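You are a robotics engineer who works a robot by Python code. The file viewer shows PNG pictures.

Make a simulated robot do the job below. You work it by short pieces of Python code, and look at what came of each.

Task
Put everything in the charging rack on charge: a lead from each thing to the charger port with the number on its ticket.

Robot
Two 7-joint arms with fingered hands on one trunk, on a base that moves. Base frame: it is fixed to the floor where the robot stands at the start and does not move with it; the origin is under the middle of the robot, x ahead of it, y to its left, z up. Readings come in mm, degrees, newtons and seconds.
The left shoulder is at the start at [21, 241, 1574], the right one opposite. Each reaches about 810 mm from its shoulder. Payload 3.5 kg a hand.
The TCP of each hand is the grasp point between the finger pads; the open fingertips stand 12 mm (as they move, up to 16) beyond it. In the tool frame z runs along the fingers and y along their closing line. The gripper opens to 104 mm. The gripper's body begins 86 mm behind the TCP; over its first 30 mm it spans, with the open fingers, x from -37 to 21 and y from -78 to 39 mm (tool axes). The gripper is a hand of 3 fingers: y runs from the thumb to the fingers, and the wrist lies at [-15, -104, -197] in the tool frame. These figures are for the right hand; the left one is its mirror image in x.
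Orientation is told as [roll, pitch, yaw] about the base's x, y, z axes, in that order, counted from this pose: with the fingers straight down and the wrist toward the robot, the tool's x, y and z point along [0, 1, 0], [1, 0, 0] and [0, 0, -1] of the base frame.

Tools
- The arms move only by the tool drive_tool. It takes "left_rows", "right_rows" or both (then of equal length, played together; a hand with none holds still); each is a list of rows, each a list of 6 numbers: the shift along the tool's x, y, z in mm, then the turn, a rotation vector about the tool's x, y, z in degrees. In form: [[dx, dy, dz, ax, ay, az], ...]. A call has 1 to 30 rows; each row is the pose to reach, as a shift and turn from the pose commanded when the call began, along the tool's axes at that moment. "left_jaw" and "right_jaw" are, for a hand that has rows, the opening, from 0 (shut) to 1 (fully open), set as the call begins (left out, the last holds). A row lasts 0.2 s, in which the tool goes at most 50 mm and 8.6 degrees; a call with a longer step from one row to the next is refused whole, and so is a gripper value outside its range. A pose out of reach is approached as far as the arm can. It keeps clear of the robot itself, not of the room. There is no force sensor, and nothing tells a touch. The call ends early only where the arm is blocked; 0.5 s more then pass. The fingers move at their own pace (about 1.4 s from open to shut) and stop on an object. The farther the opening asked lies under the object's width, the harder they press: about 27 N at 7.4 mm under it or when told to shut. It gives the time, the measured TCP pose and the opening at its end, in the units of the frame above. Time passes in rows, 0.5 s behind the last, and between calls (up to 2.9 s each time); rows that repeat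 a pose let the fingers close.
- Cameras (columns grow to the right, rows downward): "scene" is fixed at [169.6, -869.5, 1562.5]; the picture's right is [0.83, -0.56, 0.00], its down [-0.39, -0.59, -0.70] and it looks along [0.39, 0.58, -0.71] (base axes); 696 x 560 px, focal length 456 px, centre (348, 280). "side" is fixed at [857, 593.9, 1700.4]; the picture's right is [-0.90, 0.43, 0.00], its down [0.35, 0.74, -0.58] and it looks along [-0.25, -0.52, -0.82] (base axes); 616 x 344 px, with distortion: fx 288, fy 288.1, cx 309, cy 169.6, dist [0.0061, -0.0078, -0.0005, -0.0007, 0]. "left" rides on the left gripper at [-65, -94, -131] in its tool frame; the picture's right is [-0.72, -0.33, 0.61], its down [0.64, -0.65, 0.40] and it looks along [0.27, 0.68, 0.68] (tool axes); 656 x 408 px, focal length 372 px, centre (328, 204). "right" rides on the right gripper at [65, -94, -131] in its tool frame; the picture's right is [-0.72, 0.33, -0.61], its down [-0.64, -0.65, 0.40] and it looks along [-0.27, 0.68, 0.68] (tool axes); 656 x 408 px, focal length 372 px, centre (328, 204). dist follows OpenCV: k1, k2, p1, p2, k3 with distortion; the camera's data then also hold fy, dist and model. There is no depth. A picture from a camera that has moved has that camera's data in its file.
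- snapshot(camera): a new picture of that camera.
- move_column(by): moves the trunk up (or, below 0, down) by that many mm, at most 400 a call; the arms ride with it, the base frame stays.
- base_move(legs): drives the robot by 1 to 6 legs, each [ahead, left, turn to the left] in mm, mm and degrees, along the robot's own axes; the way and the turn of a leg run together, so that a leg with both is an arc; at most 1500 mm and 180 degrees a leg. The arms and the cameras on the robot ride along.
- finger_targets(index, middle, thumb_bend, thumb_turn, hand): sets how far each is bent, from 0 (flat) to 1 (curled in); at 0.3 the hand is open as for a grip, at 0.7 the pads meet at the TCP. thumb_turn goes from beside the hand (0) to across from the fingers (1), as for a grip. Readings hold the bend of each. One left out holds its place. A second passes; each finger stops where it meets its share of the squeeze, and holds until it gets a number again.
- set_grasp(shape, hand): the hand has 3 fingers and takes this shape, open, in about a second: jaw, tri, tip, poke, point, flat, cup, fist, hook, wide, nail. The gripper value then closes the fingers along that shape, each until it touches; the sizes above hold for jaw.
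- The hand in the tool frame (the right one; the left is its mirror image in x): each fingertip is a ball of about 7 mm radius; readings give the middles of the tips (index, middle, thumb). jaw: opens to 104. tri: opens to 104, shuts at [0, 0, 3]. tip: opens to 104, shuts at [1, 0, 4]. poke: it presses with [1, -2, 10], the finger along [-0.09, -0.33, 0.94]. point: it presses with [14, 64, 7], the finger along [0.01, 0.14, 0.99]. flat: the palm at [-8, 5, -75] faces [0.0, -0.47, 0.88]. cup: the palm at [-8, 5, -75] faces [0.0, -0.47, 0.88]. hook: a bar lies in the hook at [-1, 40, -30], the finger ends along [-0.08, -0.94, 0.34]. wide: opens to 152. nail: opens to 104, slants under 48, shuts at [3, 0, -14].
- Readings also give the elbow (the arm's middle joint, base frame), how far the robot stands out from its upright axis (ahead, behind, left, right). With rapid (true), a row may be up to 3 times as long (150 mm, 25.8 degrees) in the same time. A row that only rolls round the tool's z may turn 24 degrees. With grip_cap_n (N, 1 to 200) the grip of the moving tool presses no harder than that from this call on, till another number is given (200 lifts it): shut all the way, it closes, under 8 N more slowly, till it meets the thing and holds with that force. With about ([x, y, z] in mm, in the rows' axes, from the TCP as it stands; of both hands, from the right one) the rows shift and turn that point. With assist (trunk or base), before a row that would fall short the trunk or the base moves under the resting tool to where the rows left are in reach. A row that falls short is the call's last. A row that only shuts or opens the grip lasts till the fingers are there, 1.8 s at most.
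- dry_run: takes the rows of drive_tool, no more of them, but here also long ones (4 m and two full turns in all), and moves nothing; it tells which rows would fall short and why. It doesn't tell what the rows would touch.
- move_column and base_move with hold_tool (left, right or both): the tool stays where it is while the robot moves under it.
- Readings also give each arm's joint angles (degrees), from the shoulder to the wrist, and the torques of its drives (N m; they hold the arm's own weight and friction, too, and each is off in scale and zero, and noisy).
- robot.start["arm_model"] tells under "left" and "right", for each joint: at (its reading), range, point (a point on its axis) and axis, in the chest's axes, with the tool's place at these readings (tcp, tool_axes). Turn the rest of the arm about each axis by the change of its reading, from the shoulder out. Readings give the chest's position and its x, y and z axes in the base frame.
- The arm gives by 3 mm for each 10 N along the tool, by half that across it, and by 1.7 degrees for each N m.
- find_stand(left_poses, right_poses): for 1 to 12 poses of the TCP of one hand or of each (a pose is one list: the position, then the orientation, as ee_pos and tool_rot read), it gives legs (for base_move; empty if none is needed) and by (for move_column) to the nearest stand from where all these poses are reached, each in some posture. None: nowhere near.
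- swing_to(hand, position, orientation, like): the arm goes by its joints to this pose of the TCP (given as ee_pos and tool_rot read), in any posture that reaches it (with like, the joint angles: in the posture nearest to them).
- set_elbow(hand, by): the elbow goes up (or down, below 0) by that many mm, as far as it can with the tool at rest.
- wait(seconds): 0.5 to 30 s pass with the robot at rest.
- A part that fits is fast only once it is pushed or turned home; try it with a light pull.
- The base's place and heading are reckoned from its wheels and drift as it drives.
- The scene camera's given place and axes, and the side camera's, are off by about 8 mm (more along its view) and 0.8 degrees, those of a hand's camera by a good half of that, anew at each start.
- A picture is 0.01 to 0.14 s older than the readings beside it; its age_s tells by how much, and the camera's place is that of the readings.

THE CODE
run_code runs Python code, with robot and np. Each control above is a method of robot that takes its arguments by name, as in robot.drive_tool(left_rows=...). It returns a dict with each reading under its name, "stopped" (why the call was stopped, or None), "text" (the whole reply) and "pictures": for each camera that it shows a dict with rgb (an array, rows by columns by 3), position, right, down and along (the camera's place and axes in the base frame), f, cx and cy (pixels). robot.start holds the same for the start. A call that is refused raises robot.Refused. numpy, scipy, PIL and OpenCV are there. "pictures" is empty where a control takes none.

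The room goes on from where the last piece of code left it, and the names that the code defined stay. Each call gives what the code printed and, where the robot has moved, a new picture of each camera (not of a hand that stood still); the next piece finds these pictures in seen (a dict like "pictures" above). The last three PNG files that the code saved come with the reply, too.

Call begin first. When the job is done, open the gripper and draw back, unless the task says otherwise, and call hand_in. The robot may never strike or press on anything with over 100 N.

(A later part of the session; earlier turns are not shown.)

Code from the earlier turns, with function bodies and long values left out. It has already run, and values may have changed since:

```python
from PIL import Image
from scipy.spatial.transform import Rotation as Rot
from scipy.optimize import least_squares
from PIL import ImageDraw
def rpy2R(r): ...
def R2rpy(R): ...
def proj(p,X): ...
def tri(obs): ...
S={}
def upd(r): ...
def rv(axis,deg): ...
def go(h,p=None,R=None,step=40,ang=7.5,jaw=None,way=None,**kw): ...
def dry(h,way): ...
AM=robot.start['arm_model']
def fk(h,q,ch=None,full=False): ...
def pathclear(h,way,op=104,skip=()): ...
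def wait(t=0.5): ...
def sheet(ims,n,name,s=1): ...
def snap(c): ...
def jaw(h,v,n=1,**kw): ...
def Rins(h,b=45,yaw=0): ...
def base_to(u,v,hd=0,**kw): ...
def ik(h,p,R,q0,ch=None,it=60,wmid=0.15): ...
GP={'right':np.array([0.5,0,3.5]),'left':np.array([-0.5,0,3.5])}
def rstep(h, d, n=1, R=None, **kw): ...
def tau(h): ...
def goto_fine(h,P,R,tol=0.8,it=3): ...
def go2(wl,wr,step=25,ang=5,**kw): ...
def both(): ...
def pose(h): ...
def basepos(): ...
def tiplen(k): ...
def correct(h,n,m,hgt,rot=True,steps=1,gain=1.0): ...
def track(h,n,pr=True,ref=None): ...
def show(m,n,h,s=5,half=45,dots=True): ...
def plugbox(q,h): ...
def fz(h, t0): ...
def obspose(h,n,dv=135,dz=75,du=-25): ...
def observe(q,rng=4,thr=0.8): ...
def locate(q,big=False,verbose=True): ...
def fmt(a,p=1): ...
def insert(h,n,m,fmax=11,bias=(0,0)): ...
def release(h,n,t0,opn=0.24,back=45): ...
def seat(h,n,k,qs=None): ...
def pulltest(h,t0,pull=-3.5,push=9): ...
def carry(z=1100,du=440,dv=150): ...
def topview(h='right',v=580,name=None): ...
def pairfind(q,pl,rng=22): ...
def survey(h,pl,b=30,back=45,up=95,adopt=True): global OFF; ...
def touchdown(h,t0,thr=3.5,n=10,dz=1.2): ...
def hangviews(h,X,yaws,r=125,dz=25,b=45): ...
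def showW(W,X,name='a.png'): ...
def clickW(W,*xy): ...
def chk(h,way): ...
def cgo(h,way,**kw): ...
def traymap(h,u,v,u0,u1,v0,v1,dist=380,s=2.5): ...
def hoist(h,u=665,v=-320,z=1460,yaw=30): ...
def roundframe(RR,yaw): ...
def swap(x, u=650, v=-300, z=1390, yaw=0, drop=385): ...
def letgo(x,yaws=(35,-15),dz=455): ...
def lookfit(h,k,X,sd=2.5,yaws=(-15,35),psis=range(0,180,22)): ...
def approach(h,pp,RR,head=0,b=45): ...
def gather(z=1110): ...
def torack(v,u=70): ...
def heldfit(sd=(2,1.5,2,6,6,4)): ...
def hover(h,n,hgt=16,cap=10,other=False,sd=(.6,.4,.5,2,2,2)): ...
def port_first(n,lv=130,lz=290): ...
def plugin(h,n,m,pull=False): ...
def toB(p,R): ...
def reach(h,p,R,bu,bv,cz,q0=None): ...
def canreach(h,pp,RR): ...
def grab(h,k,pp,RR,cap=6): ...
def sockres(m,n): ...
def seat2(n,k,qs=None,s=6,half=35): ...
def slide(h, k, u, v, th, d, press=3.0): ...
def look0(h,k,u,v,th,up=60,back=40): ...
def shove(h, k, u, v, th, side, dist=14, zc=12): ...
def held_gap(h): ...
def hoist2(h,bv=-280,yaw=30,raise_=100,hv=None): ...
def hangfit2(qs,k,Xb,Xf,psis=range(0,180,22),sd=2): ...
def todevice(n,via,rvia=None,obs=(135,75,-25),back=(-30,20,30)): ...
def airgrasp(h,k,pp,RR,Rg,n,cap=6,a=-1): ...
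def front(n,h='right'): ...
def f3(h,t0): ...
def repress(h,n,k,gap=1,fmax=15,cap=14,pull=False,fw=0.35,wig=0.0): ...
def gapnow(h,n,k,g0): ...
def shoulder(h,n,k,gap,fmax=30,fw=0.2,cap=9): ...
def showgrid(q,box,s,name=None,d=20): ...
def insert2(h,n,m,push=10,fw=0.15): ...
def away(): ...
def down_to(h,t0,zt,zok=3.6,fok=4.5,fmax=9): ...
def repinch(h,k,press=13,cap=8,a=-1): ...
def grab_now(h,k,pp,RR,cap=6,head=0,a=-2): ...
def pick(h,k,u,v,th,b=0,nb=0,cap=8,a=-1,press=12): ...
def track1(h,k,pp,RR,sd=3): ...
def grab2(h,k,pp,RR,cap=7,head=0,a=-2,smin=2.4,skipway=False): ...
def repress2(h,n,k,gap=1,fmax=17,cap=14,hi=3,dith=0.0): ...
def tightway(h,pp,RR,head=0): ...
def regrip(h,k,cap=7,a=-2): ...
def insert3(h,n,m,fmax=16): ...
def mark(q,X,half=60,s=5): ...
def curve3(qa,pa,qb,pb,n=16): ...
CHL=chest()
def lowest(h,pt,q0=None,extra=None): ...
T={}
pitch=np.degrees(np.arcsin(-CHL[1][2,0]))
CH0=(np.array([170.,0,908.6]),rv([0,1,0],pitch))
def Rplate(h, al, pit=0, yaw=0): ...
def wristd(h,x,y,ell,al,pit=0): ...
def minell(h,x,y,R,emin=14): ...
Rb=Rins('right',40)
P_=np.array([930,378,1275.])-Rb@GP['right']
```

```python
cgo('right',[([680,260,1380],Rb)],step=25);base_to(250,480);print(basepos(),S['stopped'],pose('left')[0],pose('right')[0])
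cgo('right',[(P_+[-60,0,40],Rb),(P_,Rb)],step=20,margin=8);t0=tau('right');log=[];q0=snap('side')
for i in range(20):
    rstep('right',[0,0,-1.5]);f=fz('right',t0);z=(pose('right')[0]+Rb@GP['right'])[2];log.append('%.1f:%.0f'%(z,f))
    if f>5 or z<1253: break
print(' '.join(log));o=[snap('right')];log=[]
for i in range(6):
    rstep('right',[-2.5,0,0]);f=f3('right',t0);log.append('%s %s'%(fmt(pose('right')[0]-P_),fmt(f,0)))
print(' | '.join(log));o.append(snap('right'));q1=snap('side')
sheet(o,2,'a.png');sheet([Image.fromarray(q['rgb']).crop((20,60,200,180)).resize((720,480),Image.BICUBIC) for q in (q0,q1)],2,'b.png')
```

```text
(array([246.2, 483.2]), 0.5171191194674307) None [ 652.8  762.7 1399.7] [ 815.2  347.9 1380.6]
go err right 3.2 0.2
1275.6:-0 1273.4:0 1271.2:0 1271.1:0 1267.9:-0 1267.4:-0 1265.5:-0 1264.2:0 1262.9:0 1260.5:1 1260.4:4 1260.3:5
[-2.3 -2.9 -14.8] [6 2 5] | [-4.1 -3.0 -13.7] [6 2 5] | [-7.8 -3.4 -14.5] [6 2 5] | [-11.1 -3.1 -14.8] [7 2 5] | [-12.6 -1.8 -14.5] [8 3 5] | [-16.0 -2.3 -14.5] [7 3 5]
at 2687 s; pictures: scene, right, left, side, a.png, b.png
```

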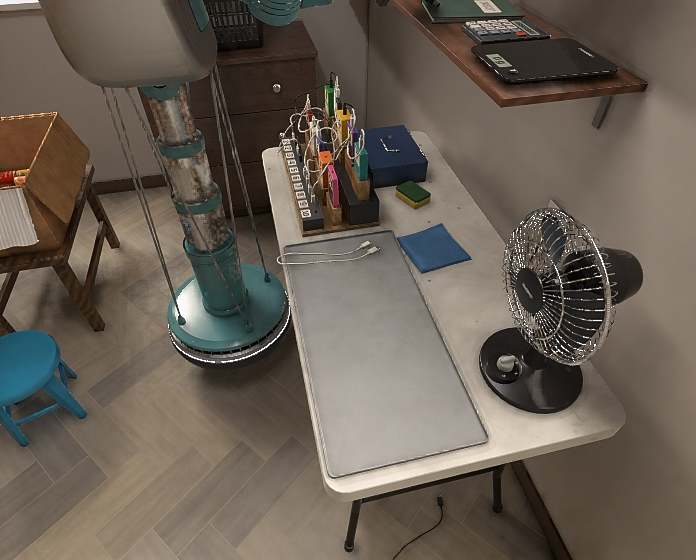

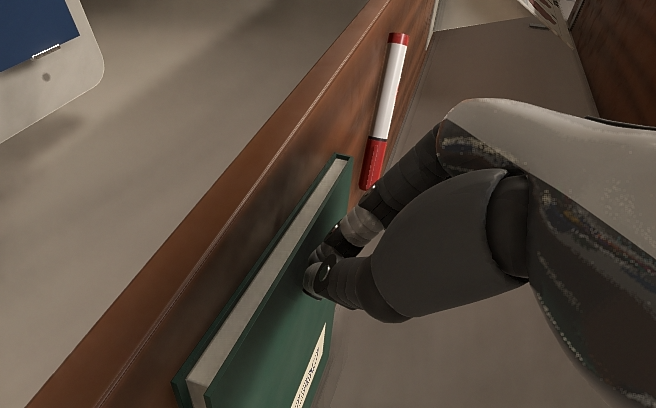

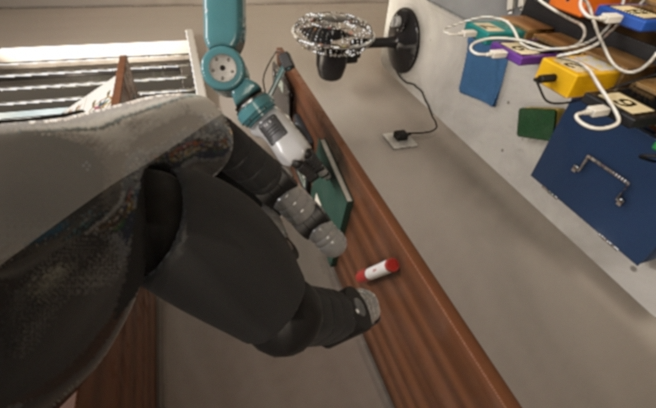

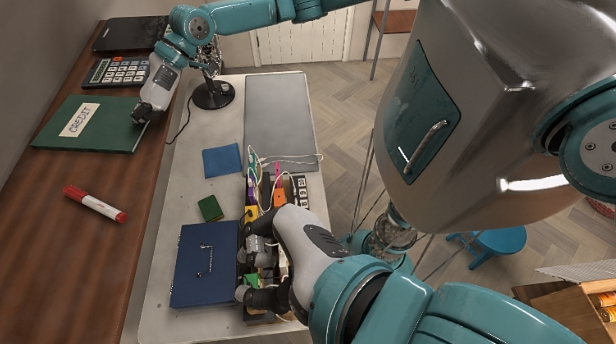

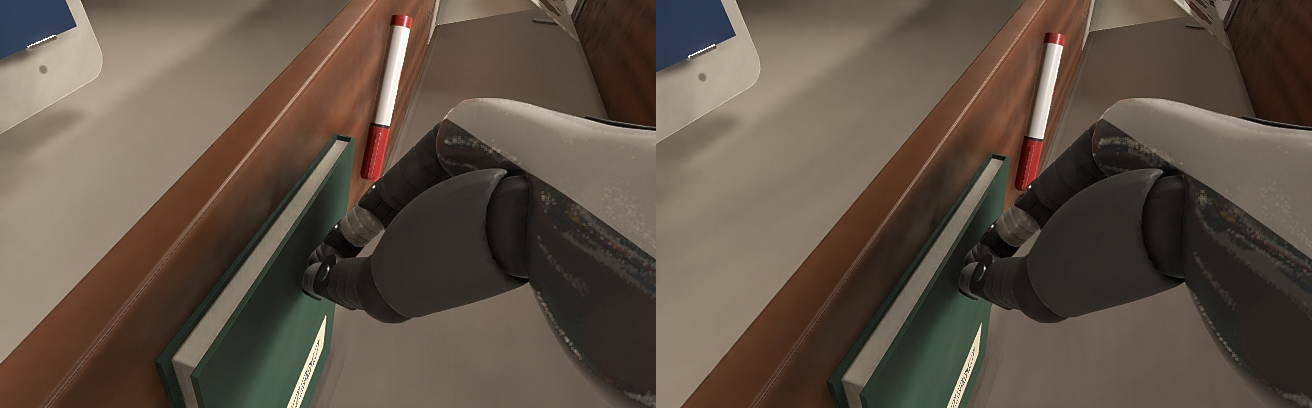

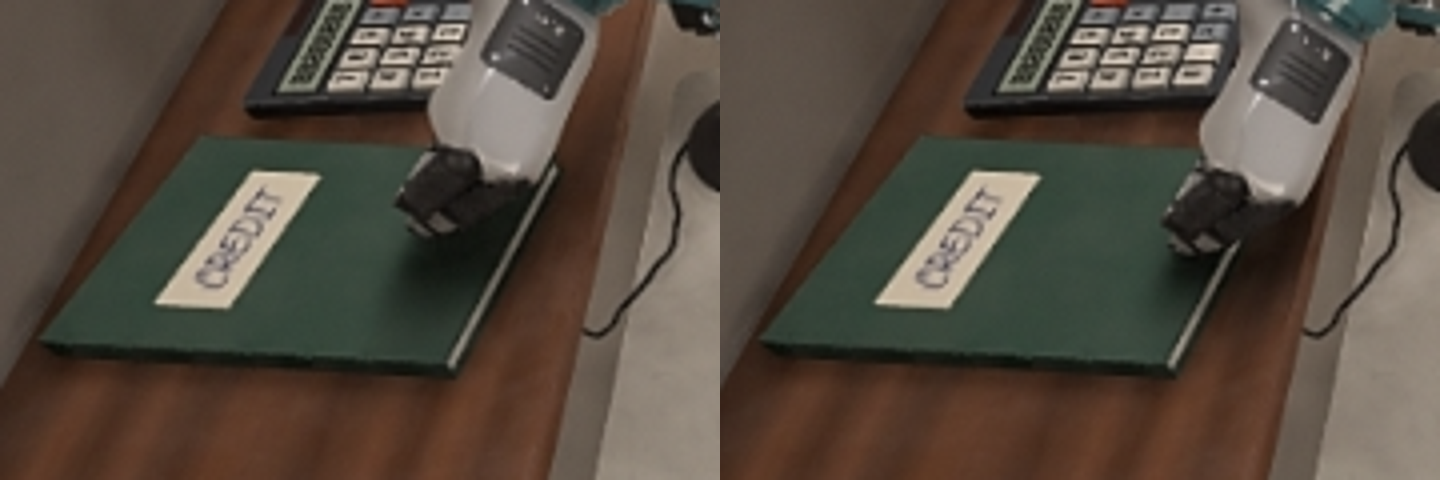

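```python
rstep('right',[0,0,12],2);P_=np.array([868,335,1248.5])-Rb@GP['right'];go('right',way=[(P_+[0,0,22],Rb),(P_+[0,0,4],Rb)],step=12);goto_fine('right',P_,Rb);t0=tau('right');log=[];q0=snap('side');o=[snap('right')];tq=[]
for i in range(14):
    rstep('right',[2,0,0]);f=f3('right',t0);log.append('%s %s'%(fmt(pose('right')[0]-P_),fmt(f,0)));tq.append((tau('right')-t0).round(1))
    if i>4 and np.linalg.norm(f-f3('right',t0+0*tq[2]))>99: break
    if abs(f[0])>9: break
print(' | '.join(log));o.append(snap('right'));q1=snap('side');rstep('right',[-25,0,15],3)
sheet(o,2,'a.png');sheet([Image.fromarray(q['rgb']).crop((20,60,200,180)).resize((720,480),Image.BICUBIC) for q in (q0,q1)],2,'b.png')
```

```text
[1.5 -1.1 0.3] [-1 -1 1] | [2.7 -1.9 -0.4] [-2 -1 2] | [5.7 -1.5 -0.9] [-2 -2 2] | [7.7 1.1 0.1] [-1 -2 2] | [9.5 -1.9 -1.1] [-2 -2 0] | [11.2 -1.3 0.7] [-1 -2 -0] | [14.0 0.2 0.4] [-2 -2 -1] | [15.1 -0.5 0.3] [-3 -3 -0] | [18.3 -0.8 -0.6] [-3 -2 -1] | [19.6 -1.6 -0.8] [-3 -2 1] | [20.4 -1.3 -0.4] [-2 -2 0] | [23.3 -0.2 0.5] [-3 -3 -0] | [24.5 -0.5 1.1] [-2 -2 -1] | [28.0 -0.5 -0.9] [-3 -3 -1]
at 2700 s; pictures: scene, right, side, a.png, b.png
```

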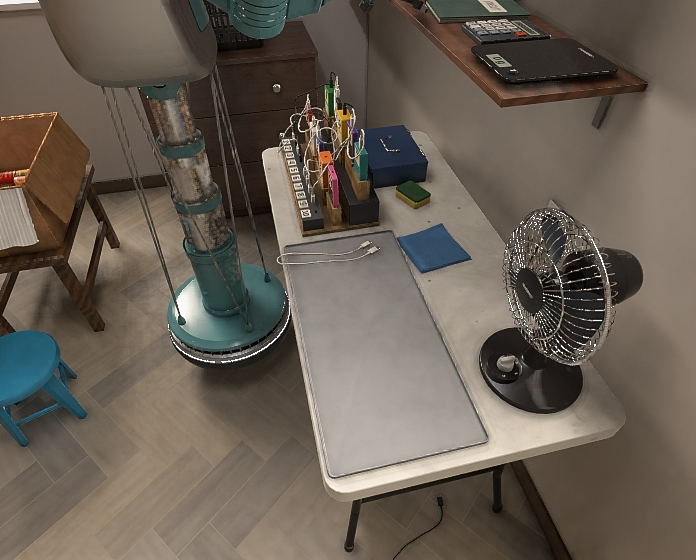

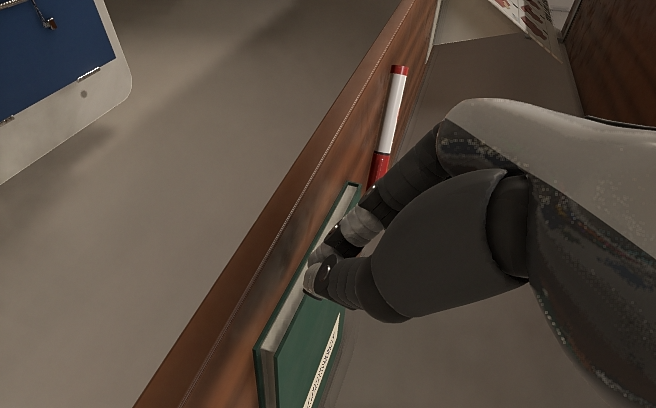

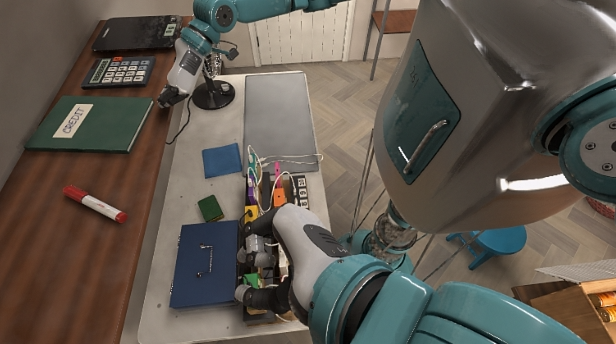

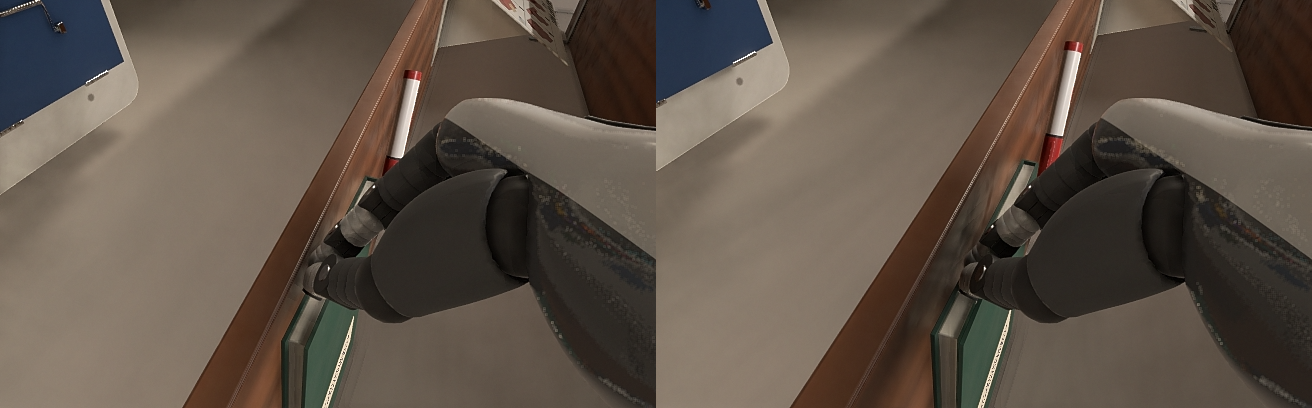

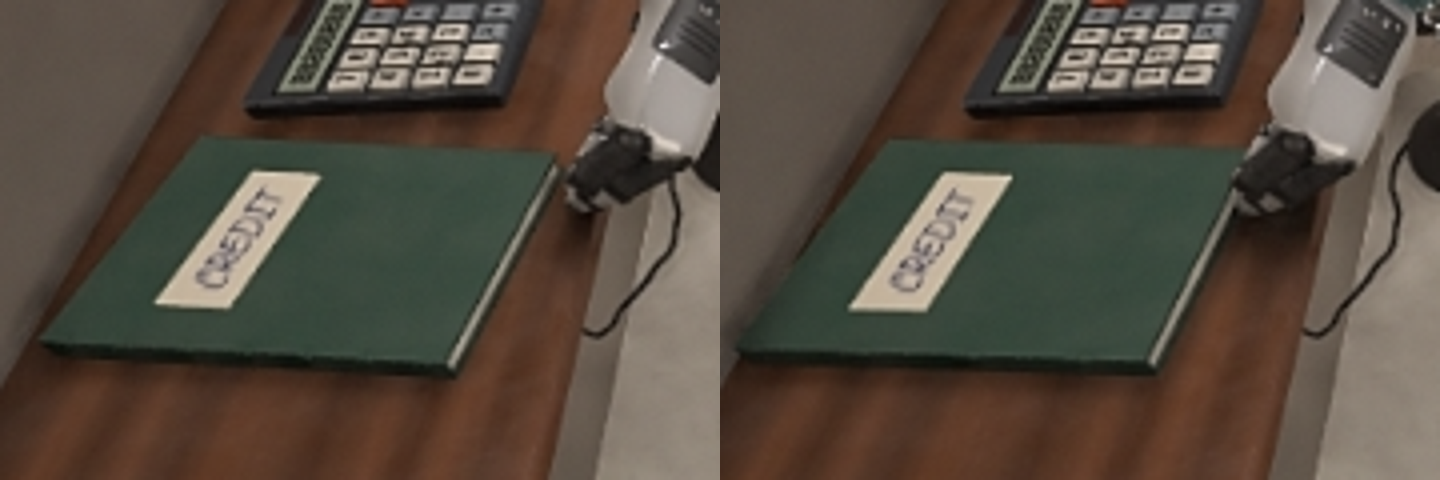

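```python
P_=np.array([945,380,1268.])-Rb@GP['right'];go('right',way=[(pose('right')[0]+[0,0,15],Rb),(P_+[0,0,8],Rb),(P_,Rb)],step=14);jaw('right',0,n=2,grip_cap_n=25);t0=tau('right');log=[];q0=snap('side')
for i in range(20):
    rstep('right',[0,0,-1.5]);f=fz('right',t0);z=(pose('right')[0]+Rb@GP['right'])[2];log.append('%.1f:%.0f'%(z,f))
    if f>14 or z<1253: break
print(' '.join(log));o=[snap('right')];log=[]
for i in range(4):
    rstep('right',[-5,0,0]);f=f3('right',t0);log.append('%s %s'%(fmt(pose('right')[0]-P_),fmt(f,0)))
print(' | '.join(log));o.append(snap('right'));q1=snap('side')
sheet([Image.fromarray(q['rgb']).crop((20,60,200,180)).resize((720,480),Image.BICUBIC) for q in (q0,q1)],2,'b.png')
```

```text
go err right 4.3 0.5
1269.8:-0 1266.5:-0 1267.4:-1 1265.5:-1 1263.0:-0 1262.3:-0 1260.7:1 1260.5:5 1260.4:7 1260.3:8 1260.3:10 1261.3:13 1261.2:15
[-1.9 0.6 -6.8] [15 3 12] | [-7.5 1.6 -7.1] [17 5 12] | [-13.1 1.4 -7.6] [17 5 12] | [-17.8 0.9 -8.5] [15 5 11]
at 2712 s; pictures: scene, right, side, b.png
```

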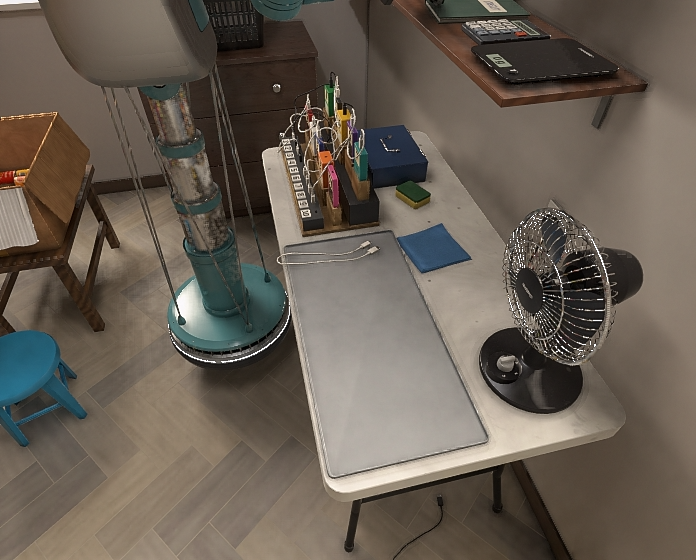

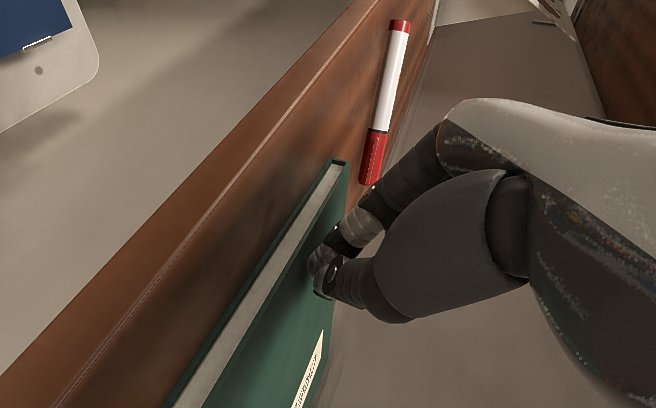

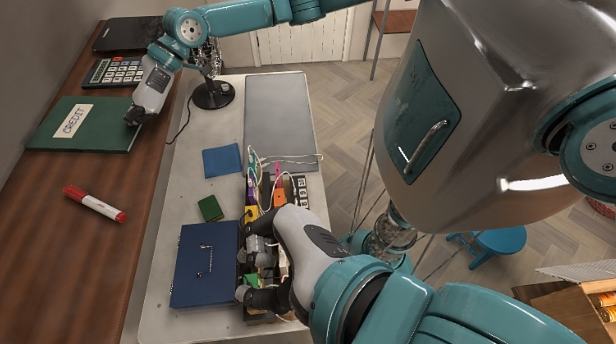

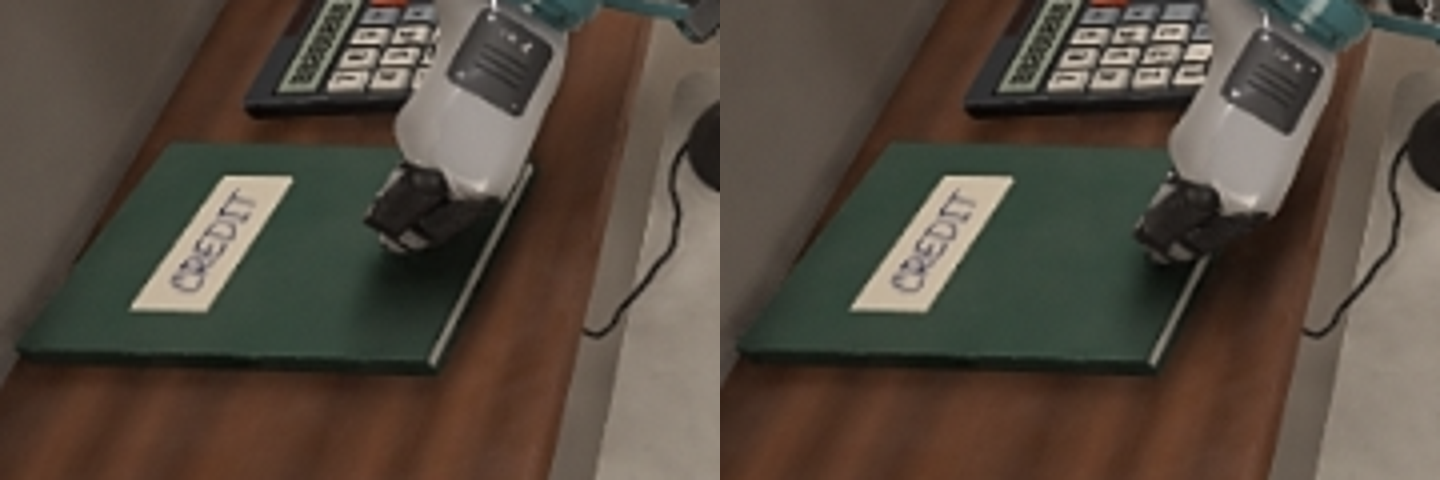

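```python
rstep('right',[0,0,15],2);cgo('right',[([800,330,1340],Rb)],step=20);jaw('left',0,n=4,grip_cap_n=25);base_to(265,385);print(basepos(),S['stopped'])
Rl=Rins('left',40);PL_=np.array([935,487,1249.])-Rl@GP['left'];PR_=np.array([928,282,1249.])-Rb@GP['right']
wl=[(PL_+[-120,30,90],Rl),(PL_+[0,0,30],Rl)];wr=[(PR_+[-120,-10,90],Rb),(PR_+[0,0,30],Rb)];chk('left',wl+[(PL_,Rl)]);chk('right',wr+[(PR_,Rb)])
go2(wl,wr,step=20);wait(.5);ql,qr=both()
def dots(q,Xs,s=1.5):
    im=Image.fromarray(q['rgb']).resize((int(q['rgb'].shape[1]*s),int(q['rgb'].shape[0]*s)),Image.BICUBIC);dr=ImageDraw.Draw(im)
    for X_ in Xs:
        p=(proj(q,np.array(X_,float))+.5)*s;dr.ellipse([p[0]-2,p[1]-2,p[0]+2,p[1]+2],fill=(255,0,0))
    return im
Xs=[(903,312,1252),(921,462,1252),(935,487,1240),(928,282,1240)]
sheet([dots(ql,Xs,1.2),dots(qr,Xs,1.2)],2,'a.png')
```

```text
(array([266.6, 386.4]), -0.08288088053256715) None
at 2725 s; pictures: scene, right, left, side, a.png
```

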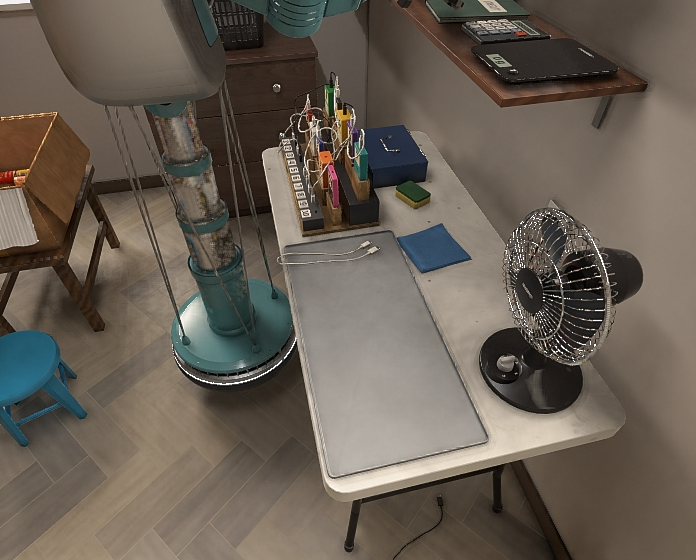

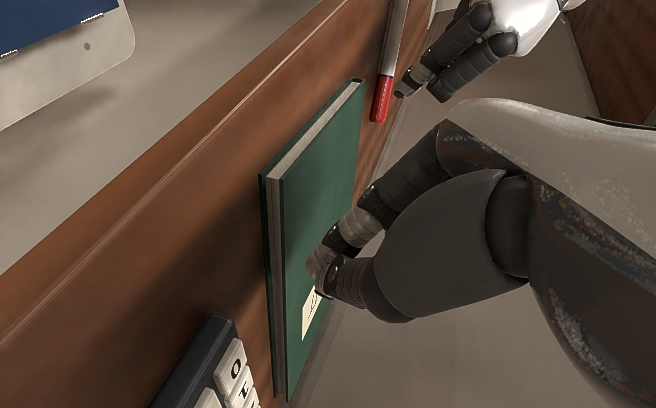

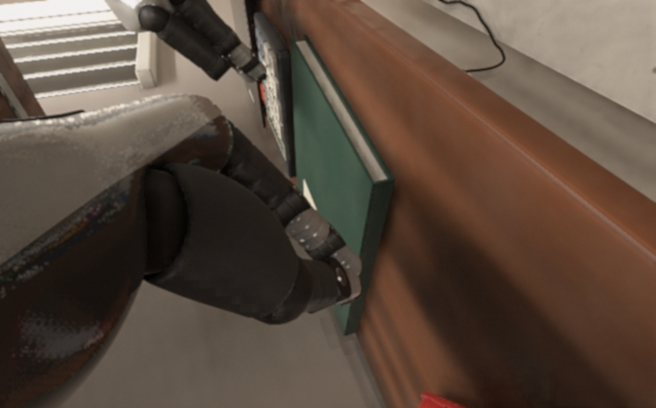

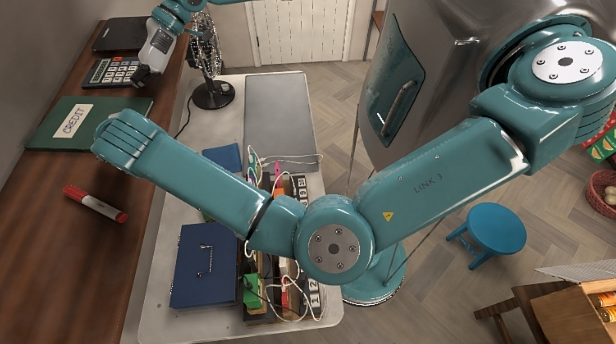

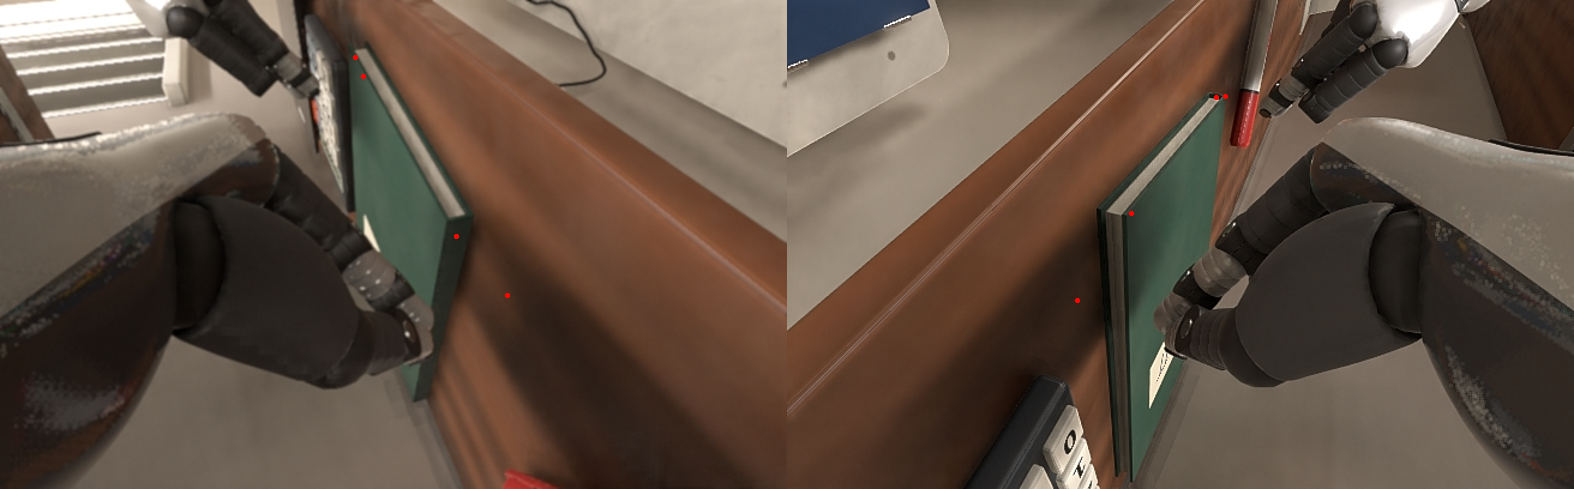

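```python
nl,e1=tri([(ql,373,182),(qr,365,80)]);nr,e2=tri([(ql,297,43),(qr,281,180)]);print(nl,nr,e1,e2)
def rstep2(dl,dr,n=1,**kw):
    a={}
    for h,d in(('left',dl),('right',dr)):
        Ra=pose(h)[1];a[h+'_rows']=[[float(x) for x in list(Ra.T@np.array(d,float)*i/n)+[0,0,0]] for i in range(1,n+1)]
    return upd(robot.drive_tool(**a,**kw))
tipz=lambda h:pose(h)[0]+pose(h)[1]@GP[h]
rstep2([0,0,1249-tipz('left')[2]],[0,0,1249-tipz('right')[2]],4);rstep2([0,0,1248.5-tipz('left')[2]],[0,0,1248.5-tipz('right')[2]]);print(tipz('left'),tipz('right'))
tl,tr=tau('left'),tau('right');cmd=0
for i in range(16):
    rstep2([0,-2,0],[0,2,0]);fl,fr=f3('left',tl),f3('right',tr);print(i,fmt(tipz('left')),fmt(tipz('right')),'sep %.1f'%(tipz('left')[1]-tipz('right')[1]),fmt(fl,0),fmt(fr,0))
    if abs(fl[1])+abs(fr[1])>14: break
```

```text
[ 917.3  455.2 1253.4] [ 901.6  308.1 1250.6] [0.5, 0.5] [0.5, 0.5]
[ 935.7  488.4 1249.3] [ 929.9  280.5 1249.2]
0 [935.6 485.6 1249.3] [929.3 283.9 1248.1] sep 201.6 [0 -0 0] [-1 -0 -1]
1 [936.7 484.0 1249.0] [928.3 283.8 1248.0] sep 200.2 [-0 -0 0] [-2 -1 -2]
2 [936.2 481.4 1249.6] [928.9 286.0 1246.7] sep 195.5 [0 -0 0] [-1 -2 -1]
3 [935.2 479.5 1249.9] [929.7 288.1 1247.1] sep 191.4 [1 -1 0] [-2 -2 -0]
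4 [937.4 477.3 1249.4] [927.7 290.1 1247.3] sep 187.2 [1 -0 -0] [-2 -2 -0]
5 [935.8 475.7 1248.9] [927.6 293.5 1247.2] sep 182.1 [-1 1 1] [-4 -3 -1]
6 [934.7 472.4 1249.8] [927.7 295.0 1246.7] sep 177.5 [0 -0 0] [-3 -3 -1]
7 [934.4 471.0 1249.4] [928.6 297.0 1246.6] sep 174.0 [0 1 1] [-4 -4 -2]
8 [936.4 470.3 1249.3] [929.0 297.8 1248.9] sep 172.5 [-0 4 1] [-6 -7 1]
9 [934.7 469.7 1250.0] [927.2 298.7 1248.2] sep 171.0 [1 4 1] [-6 -6 1]
10 [935.4 466.5 1250.5] [928.8 301.6 1248.9] sep 164.9 [-1 4 3] [-4 -5 0]
11 [935.1 466.9 1250.9] [927.7 302.1 1249.9] sep 164.7 [-2 7 4] [-5 -9 1]
at 2735 s; pictures: scene, right, left, side
```

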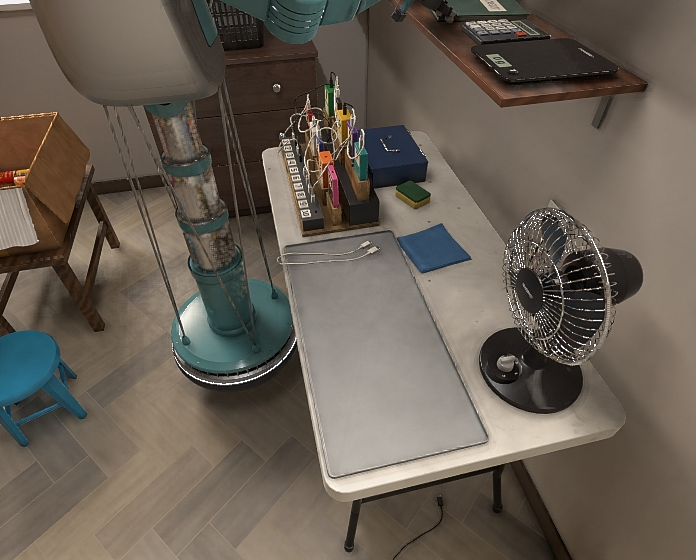

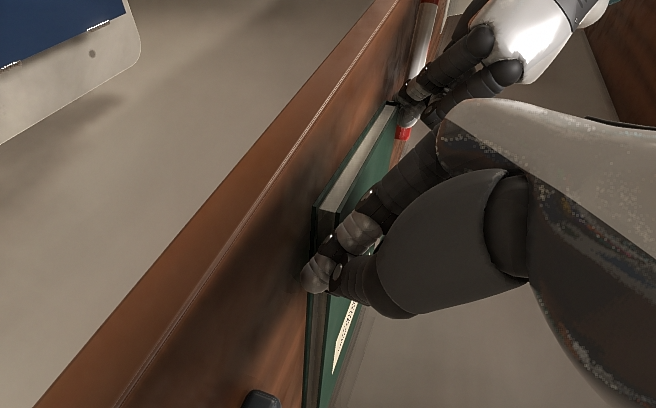

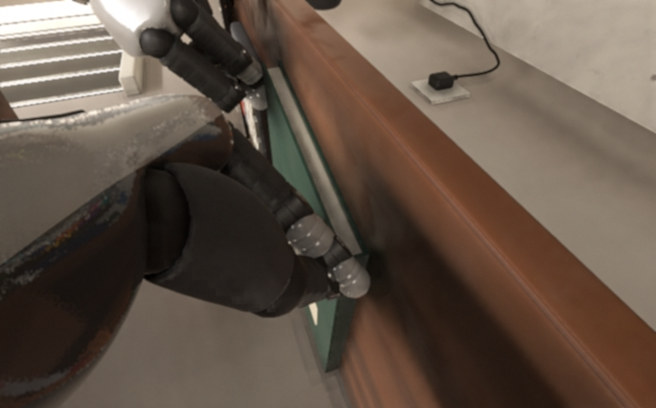

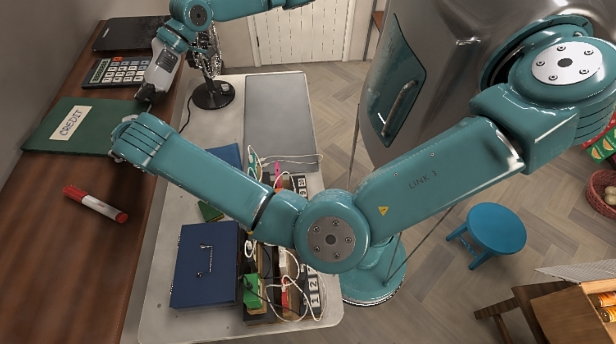

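```python
rstep2([0,12,0],[0,-12,0],2);rstep2([-10,0,30],[-10,0,30],3);jaw('left',0.3,n=3,grip_cap_n=200);jaw('right',0.3,n=3,grip_cap_n=200)
go2([(np.array([700,600,1340.]),Rins('left'))],[(np.array([760,300,1330.]),Rb)],step=25)
upd(robot.set_grasp(shape='flat',hand='right'));upd(robot.finger_targets(index=0.12,middle=0.08,hand='right'));wait(1);print(S['right_fingertips'])
R0z=rv([0,0,1],15)@rpy2R([0,-3,0]);ft=np.mean(S['right_fingertips'][:2],0);print(ft)
P_=np.array([965,380,1275.])-R0z@ft;print(P_,dry('right',[(P_+[-90,-30,40],R0z),(P_,R0z),(P_-[0,0,22],R0z),(P_-[120,0,22],R0z)])[:300])
q=snap('side');Image.fromarray(q['rgb']).crop((0,60,200,180)).resize((1000,600),Image.BICUBIC).save('b.png')
```

```text
[[8.5, 82.9, -10.6], [-10.6, 96.0, -9.7], [41.3, 57.0, -47.7]]
[ -1.   89.5 -10.1]
[ 879.   358.  1260.2] every row is in reach
right fingertips at the last pose, as now bent (base frame): [[902.0, -6.0, 1254.0], [911.0, -27.0, 1254.0], [881.0, 31.0, 1290.0]]
at 2746 s; pictures: scene, right, left, side, b.png
```

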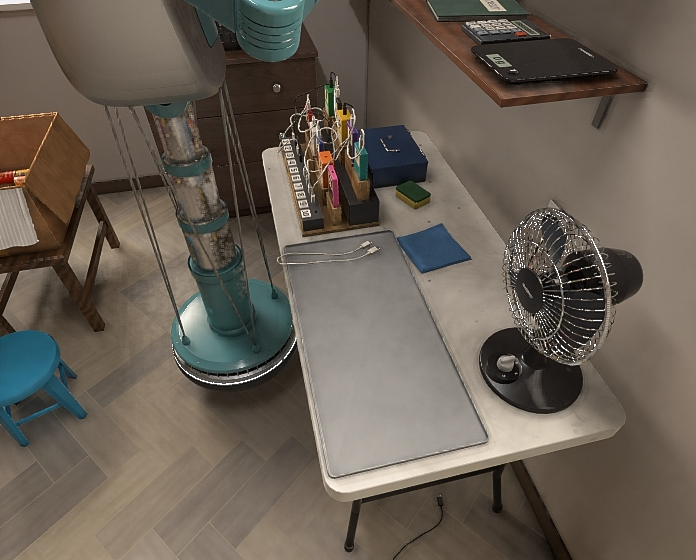

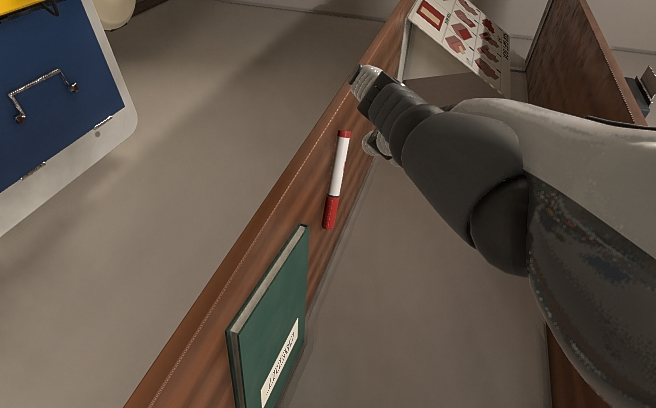

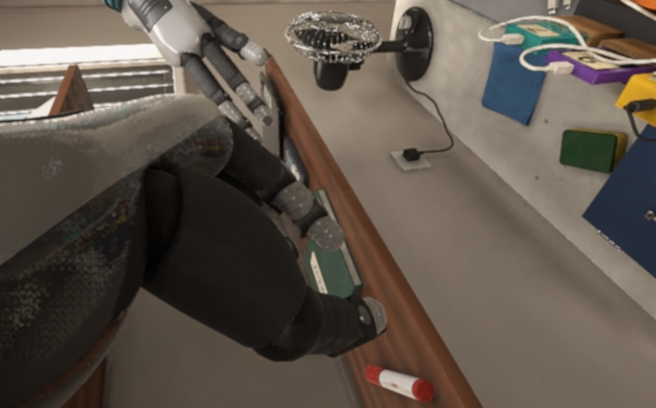

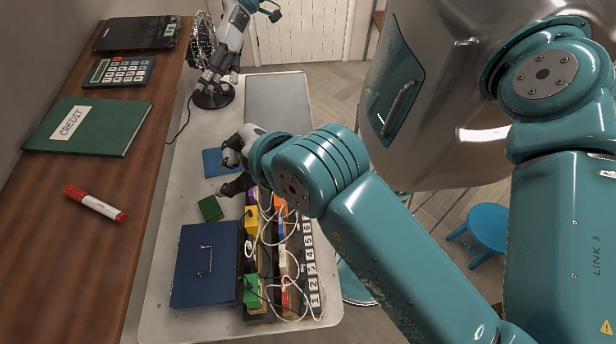

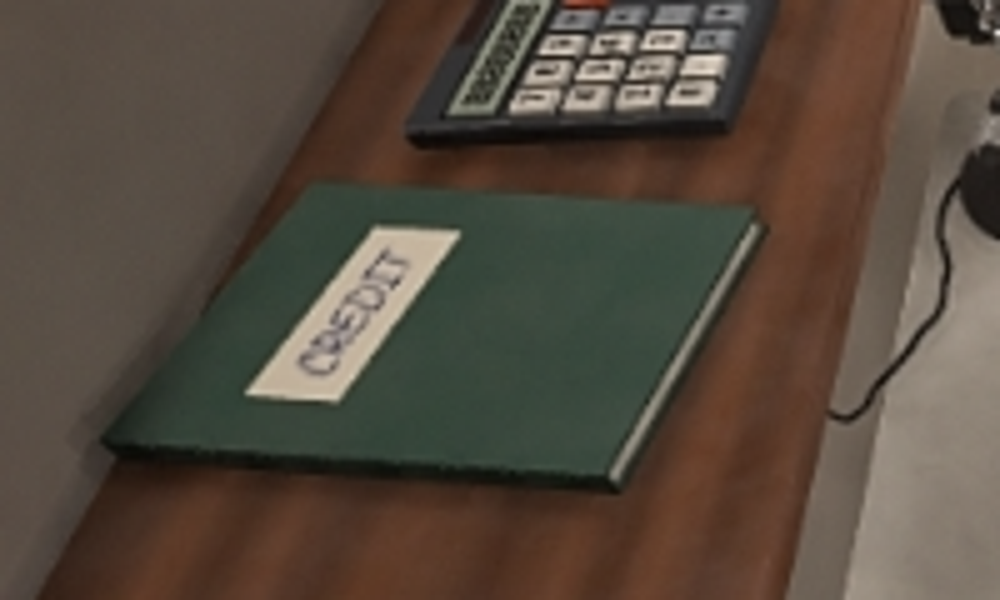

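```python
go('right',way=[(P_+[-100,-30,50],R0z),(P_+[0,0,20],R0z),(P_,R0z)],step=20);t0=tau('right');log=[];q0=snap('side')
for i in range(24):
    rstep('right',[0,0,-1.5]);f=fz('right',t0);z=(pose('right')[0]+R0z@ft)[2];log.append('%.1f:%.0f'%(z,f))
    if f>9 or z<1249: break
print(' '.join(log),S['right_fingertips']);log=[]
for i in range(4):
    rstep('right',[-5,0,0]);f=f3('right',t0);log.append('%s %s'%(fmt(pose('right')[0]-P_),fmt(f,0)))
print(' | '.join(log),S['right_fingertips']);q1=snap('side')
sheet([Image.fromarray(q['rgb']).crop((20,60,200,180)).resize((720,480),Image.BICUBIC) for q in (q0,q1)],2,'b.png')
```

```text
1274.1:0 1271.2:0 1270.4:0 1269.4:-0 1268.1:-0 1266.8:-0 1264.3:-0 1263.9:0 1261.5:-0 1260.2:-0 1260.4:0 1258.0:4 1258.6:4 1256.6:4 1255.8:9 1255.0:11 [[8.8, 84.1, -11.6], [-10.6, 95.0, -9.4], [40.5, 56.7, -48.2]]
[-4.1 0.6 -21.2] [13 4 3] | [-8.9 0.7 -20.6] [9 2 3] | [-14.7 -0.9 -21.3] [5 1 2] | [-19.9 1.7 -19.1] [11 4 4] [[9.1, 82.0, -11.2], [-11.4, 95.0, -10.3], [40.5, 56.7, -48.2]]
at 2763 s; pictures: scene, right, side, b.png
```

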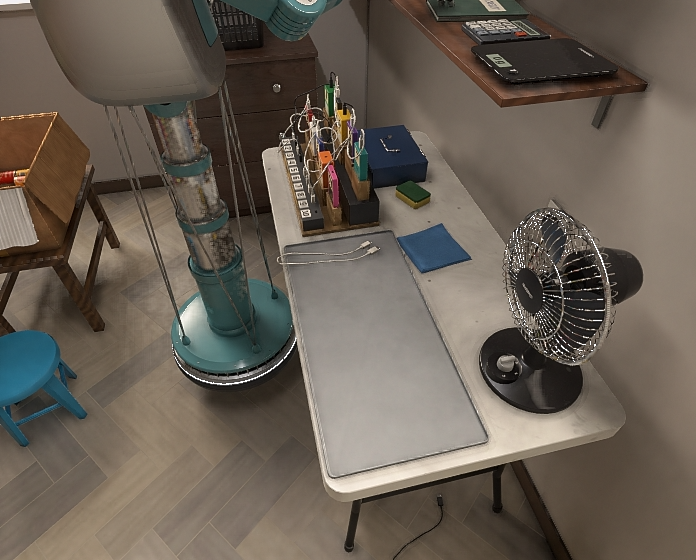

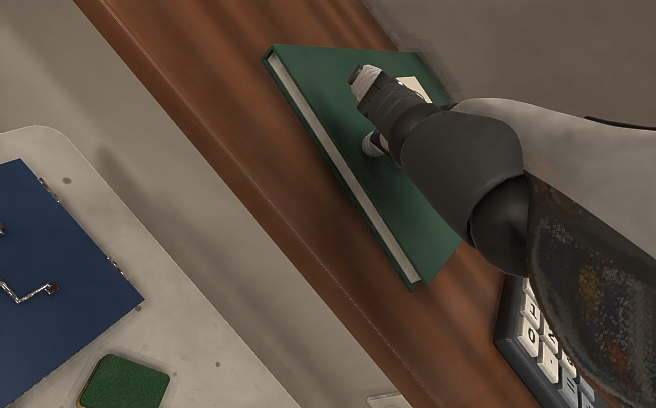

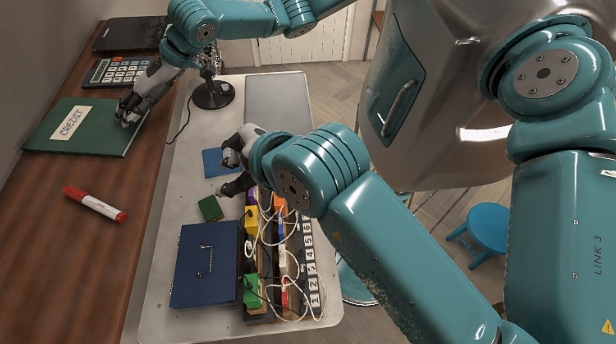

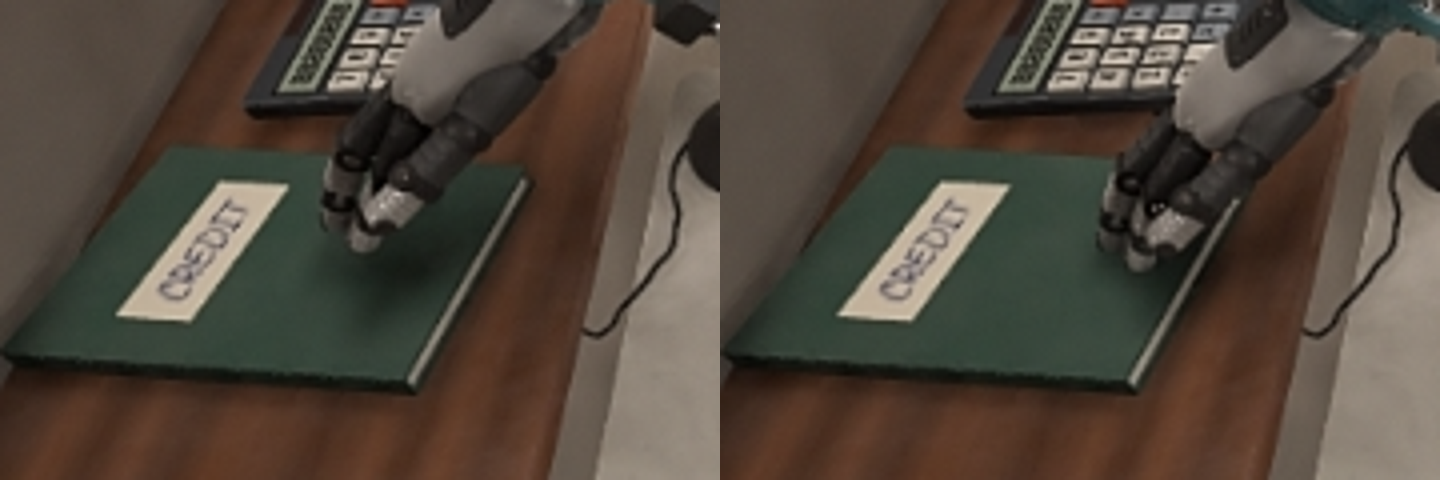

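```python
rstep('right',[0,0,25],3);rstep('right',[-90,-30,30],4)
upd(robot.set_grasp(shape='flat',hand='left'));upd(robot.finger_targets(index=0.05,middle=0.12,hand='left'));upd(robot.finger_targets(index=0.05,middle=0.12,hand='right'));wait(.5);print(S['left_fingertips'],S['right_fingertips'])
def Rflat2(h,down=30,yaw=0,toe=0):
    s=1 if h=='right' else -1;d=np.array([np.cos(np.radians(down)),0,-np.sin(np.radians(down))]);n=np.array([0,s,0.])
    y=0.883*d-0.469*n;z=0.469*d+0.883*n
    return rv([0,0,1],yaw+s*toe)@np.stack([np.cross(y,z),y,z],1)
Rl=Rflat2('left',32,-9,0);Rr=Rflat2('right',32,-9,0);ml=np.array(S['left_fingertips'][1]);mr=np.array(S['right_fingertips'][1])
TL=np.array([984,457+7+14,1248.5]);TR=np.array([960,308-7-12,1248.5]);PL_=TL-Rl@ml;PR_=TR-Rr@mr;print(PL_,PR_,R2rpy(Rl),R2rpy(Rr))
wl=[(PL_+[-130,40,90],Rl),(PL_+[0,0,32],Rl)];wr=[(PR_+[-130,-10,90],Rr),(PR_+[0,0,32],Rr)]
print(dry('left',wl+[(PL_,Rl),(PL_-[110,0,0],Rl)])[:300]);print(dry('right',wr+[(PR_,Rr),(PR_-[110,0,0],Rr)])[:300])
```

```text
[[-11.5, 91.0, -19.3], [10.6, 90.0, -5.4], [-40.5, 56.2, -47.0]] [[9.9, 91.4, -17.7], [-10.9, 89.7, -5.8], [40.5, 56.7, -48.2]]
[ 917.8  440.9 1298.3] [ 909.   344.9 1298.3] [-73.7  27.9  23.1] [ 73.7  27.9 -41.1]
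every row is in reach
left fingertips at the last pose, as now bent (base frame): [[988.0, 64.0, 1267.0], [976.0, 57.0, 1246.0], [976.0, 83.0, 1315.0]]
every row is in reach
right fingertips at the last pose, as now bent (base frame): [[869.0, -114.0, 1269.0], [870.0, -101.0, 1249.0], [845.0, -110.0, 1318.0]]
at 2770 s; pictures: scene, right, left, side
```

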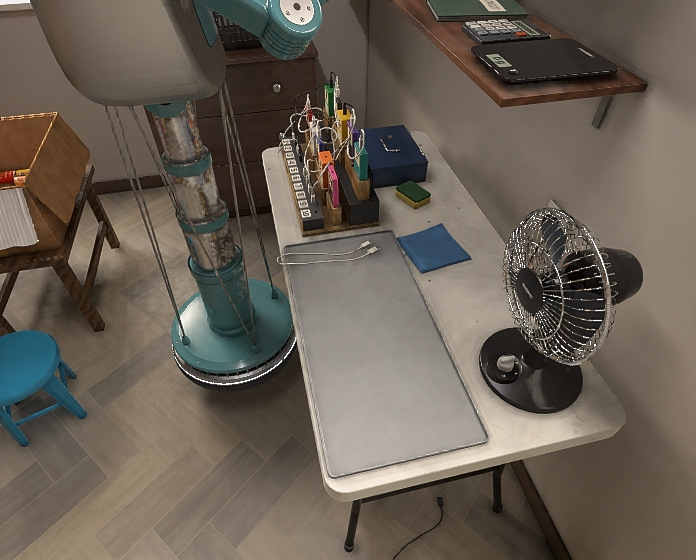

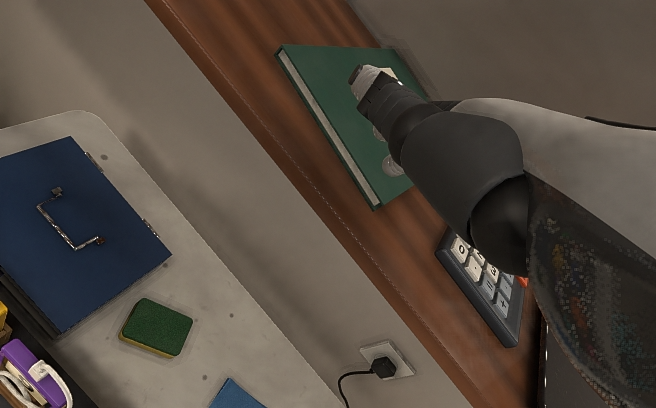

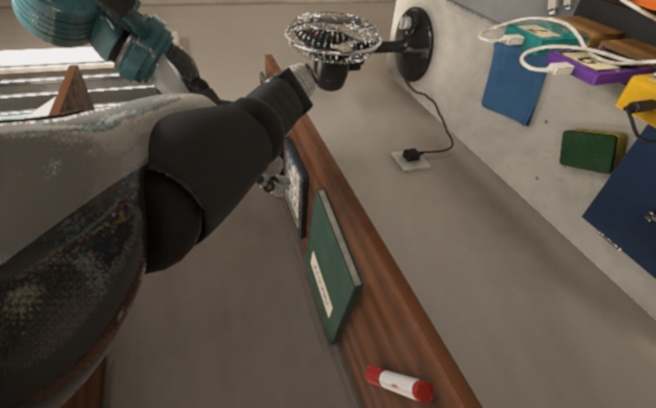

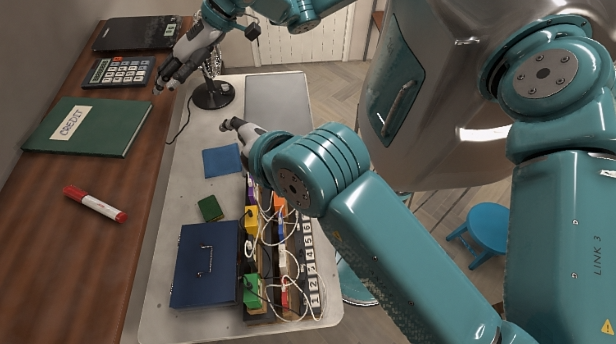

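```python
go2(wl,wr,step=20,ang=6);wait(.5);ql,qr=both();print(pose('left')[0]-PL_,pose('right')[0]-PR_)
Xs=[(906,317,1252),(930,465,1252),(984,457,1252),(960,308,1252)]
sheet([dots(ql,Xs,1.2),dots(qr,Xs,1.2)],2,'a.png')
```

```text
[-1.3  0.1 31.2] [ 1.1  1.1 32.7]
at 2780 s; pictures: scene, right, left, side, a.png
```

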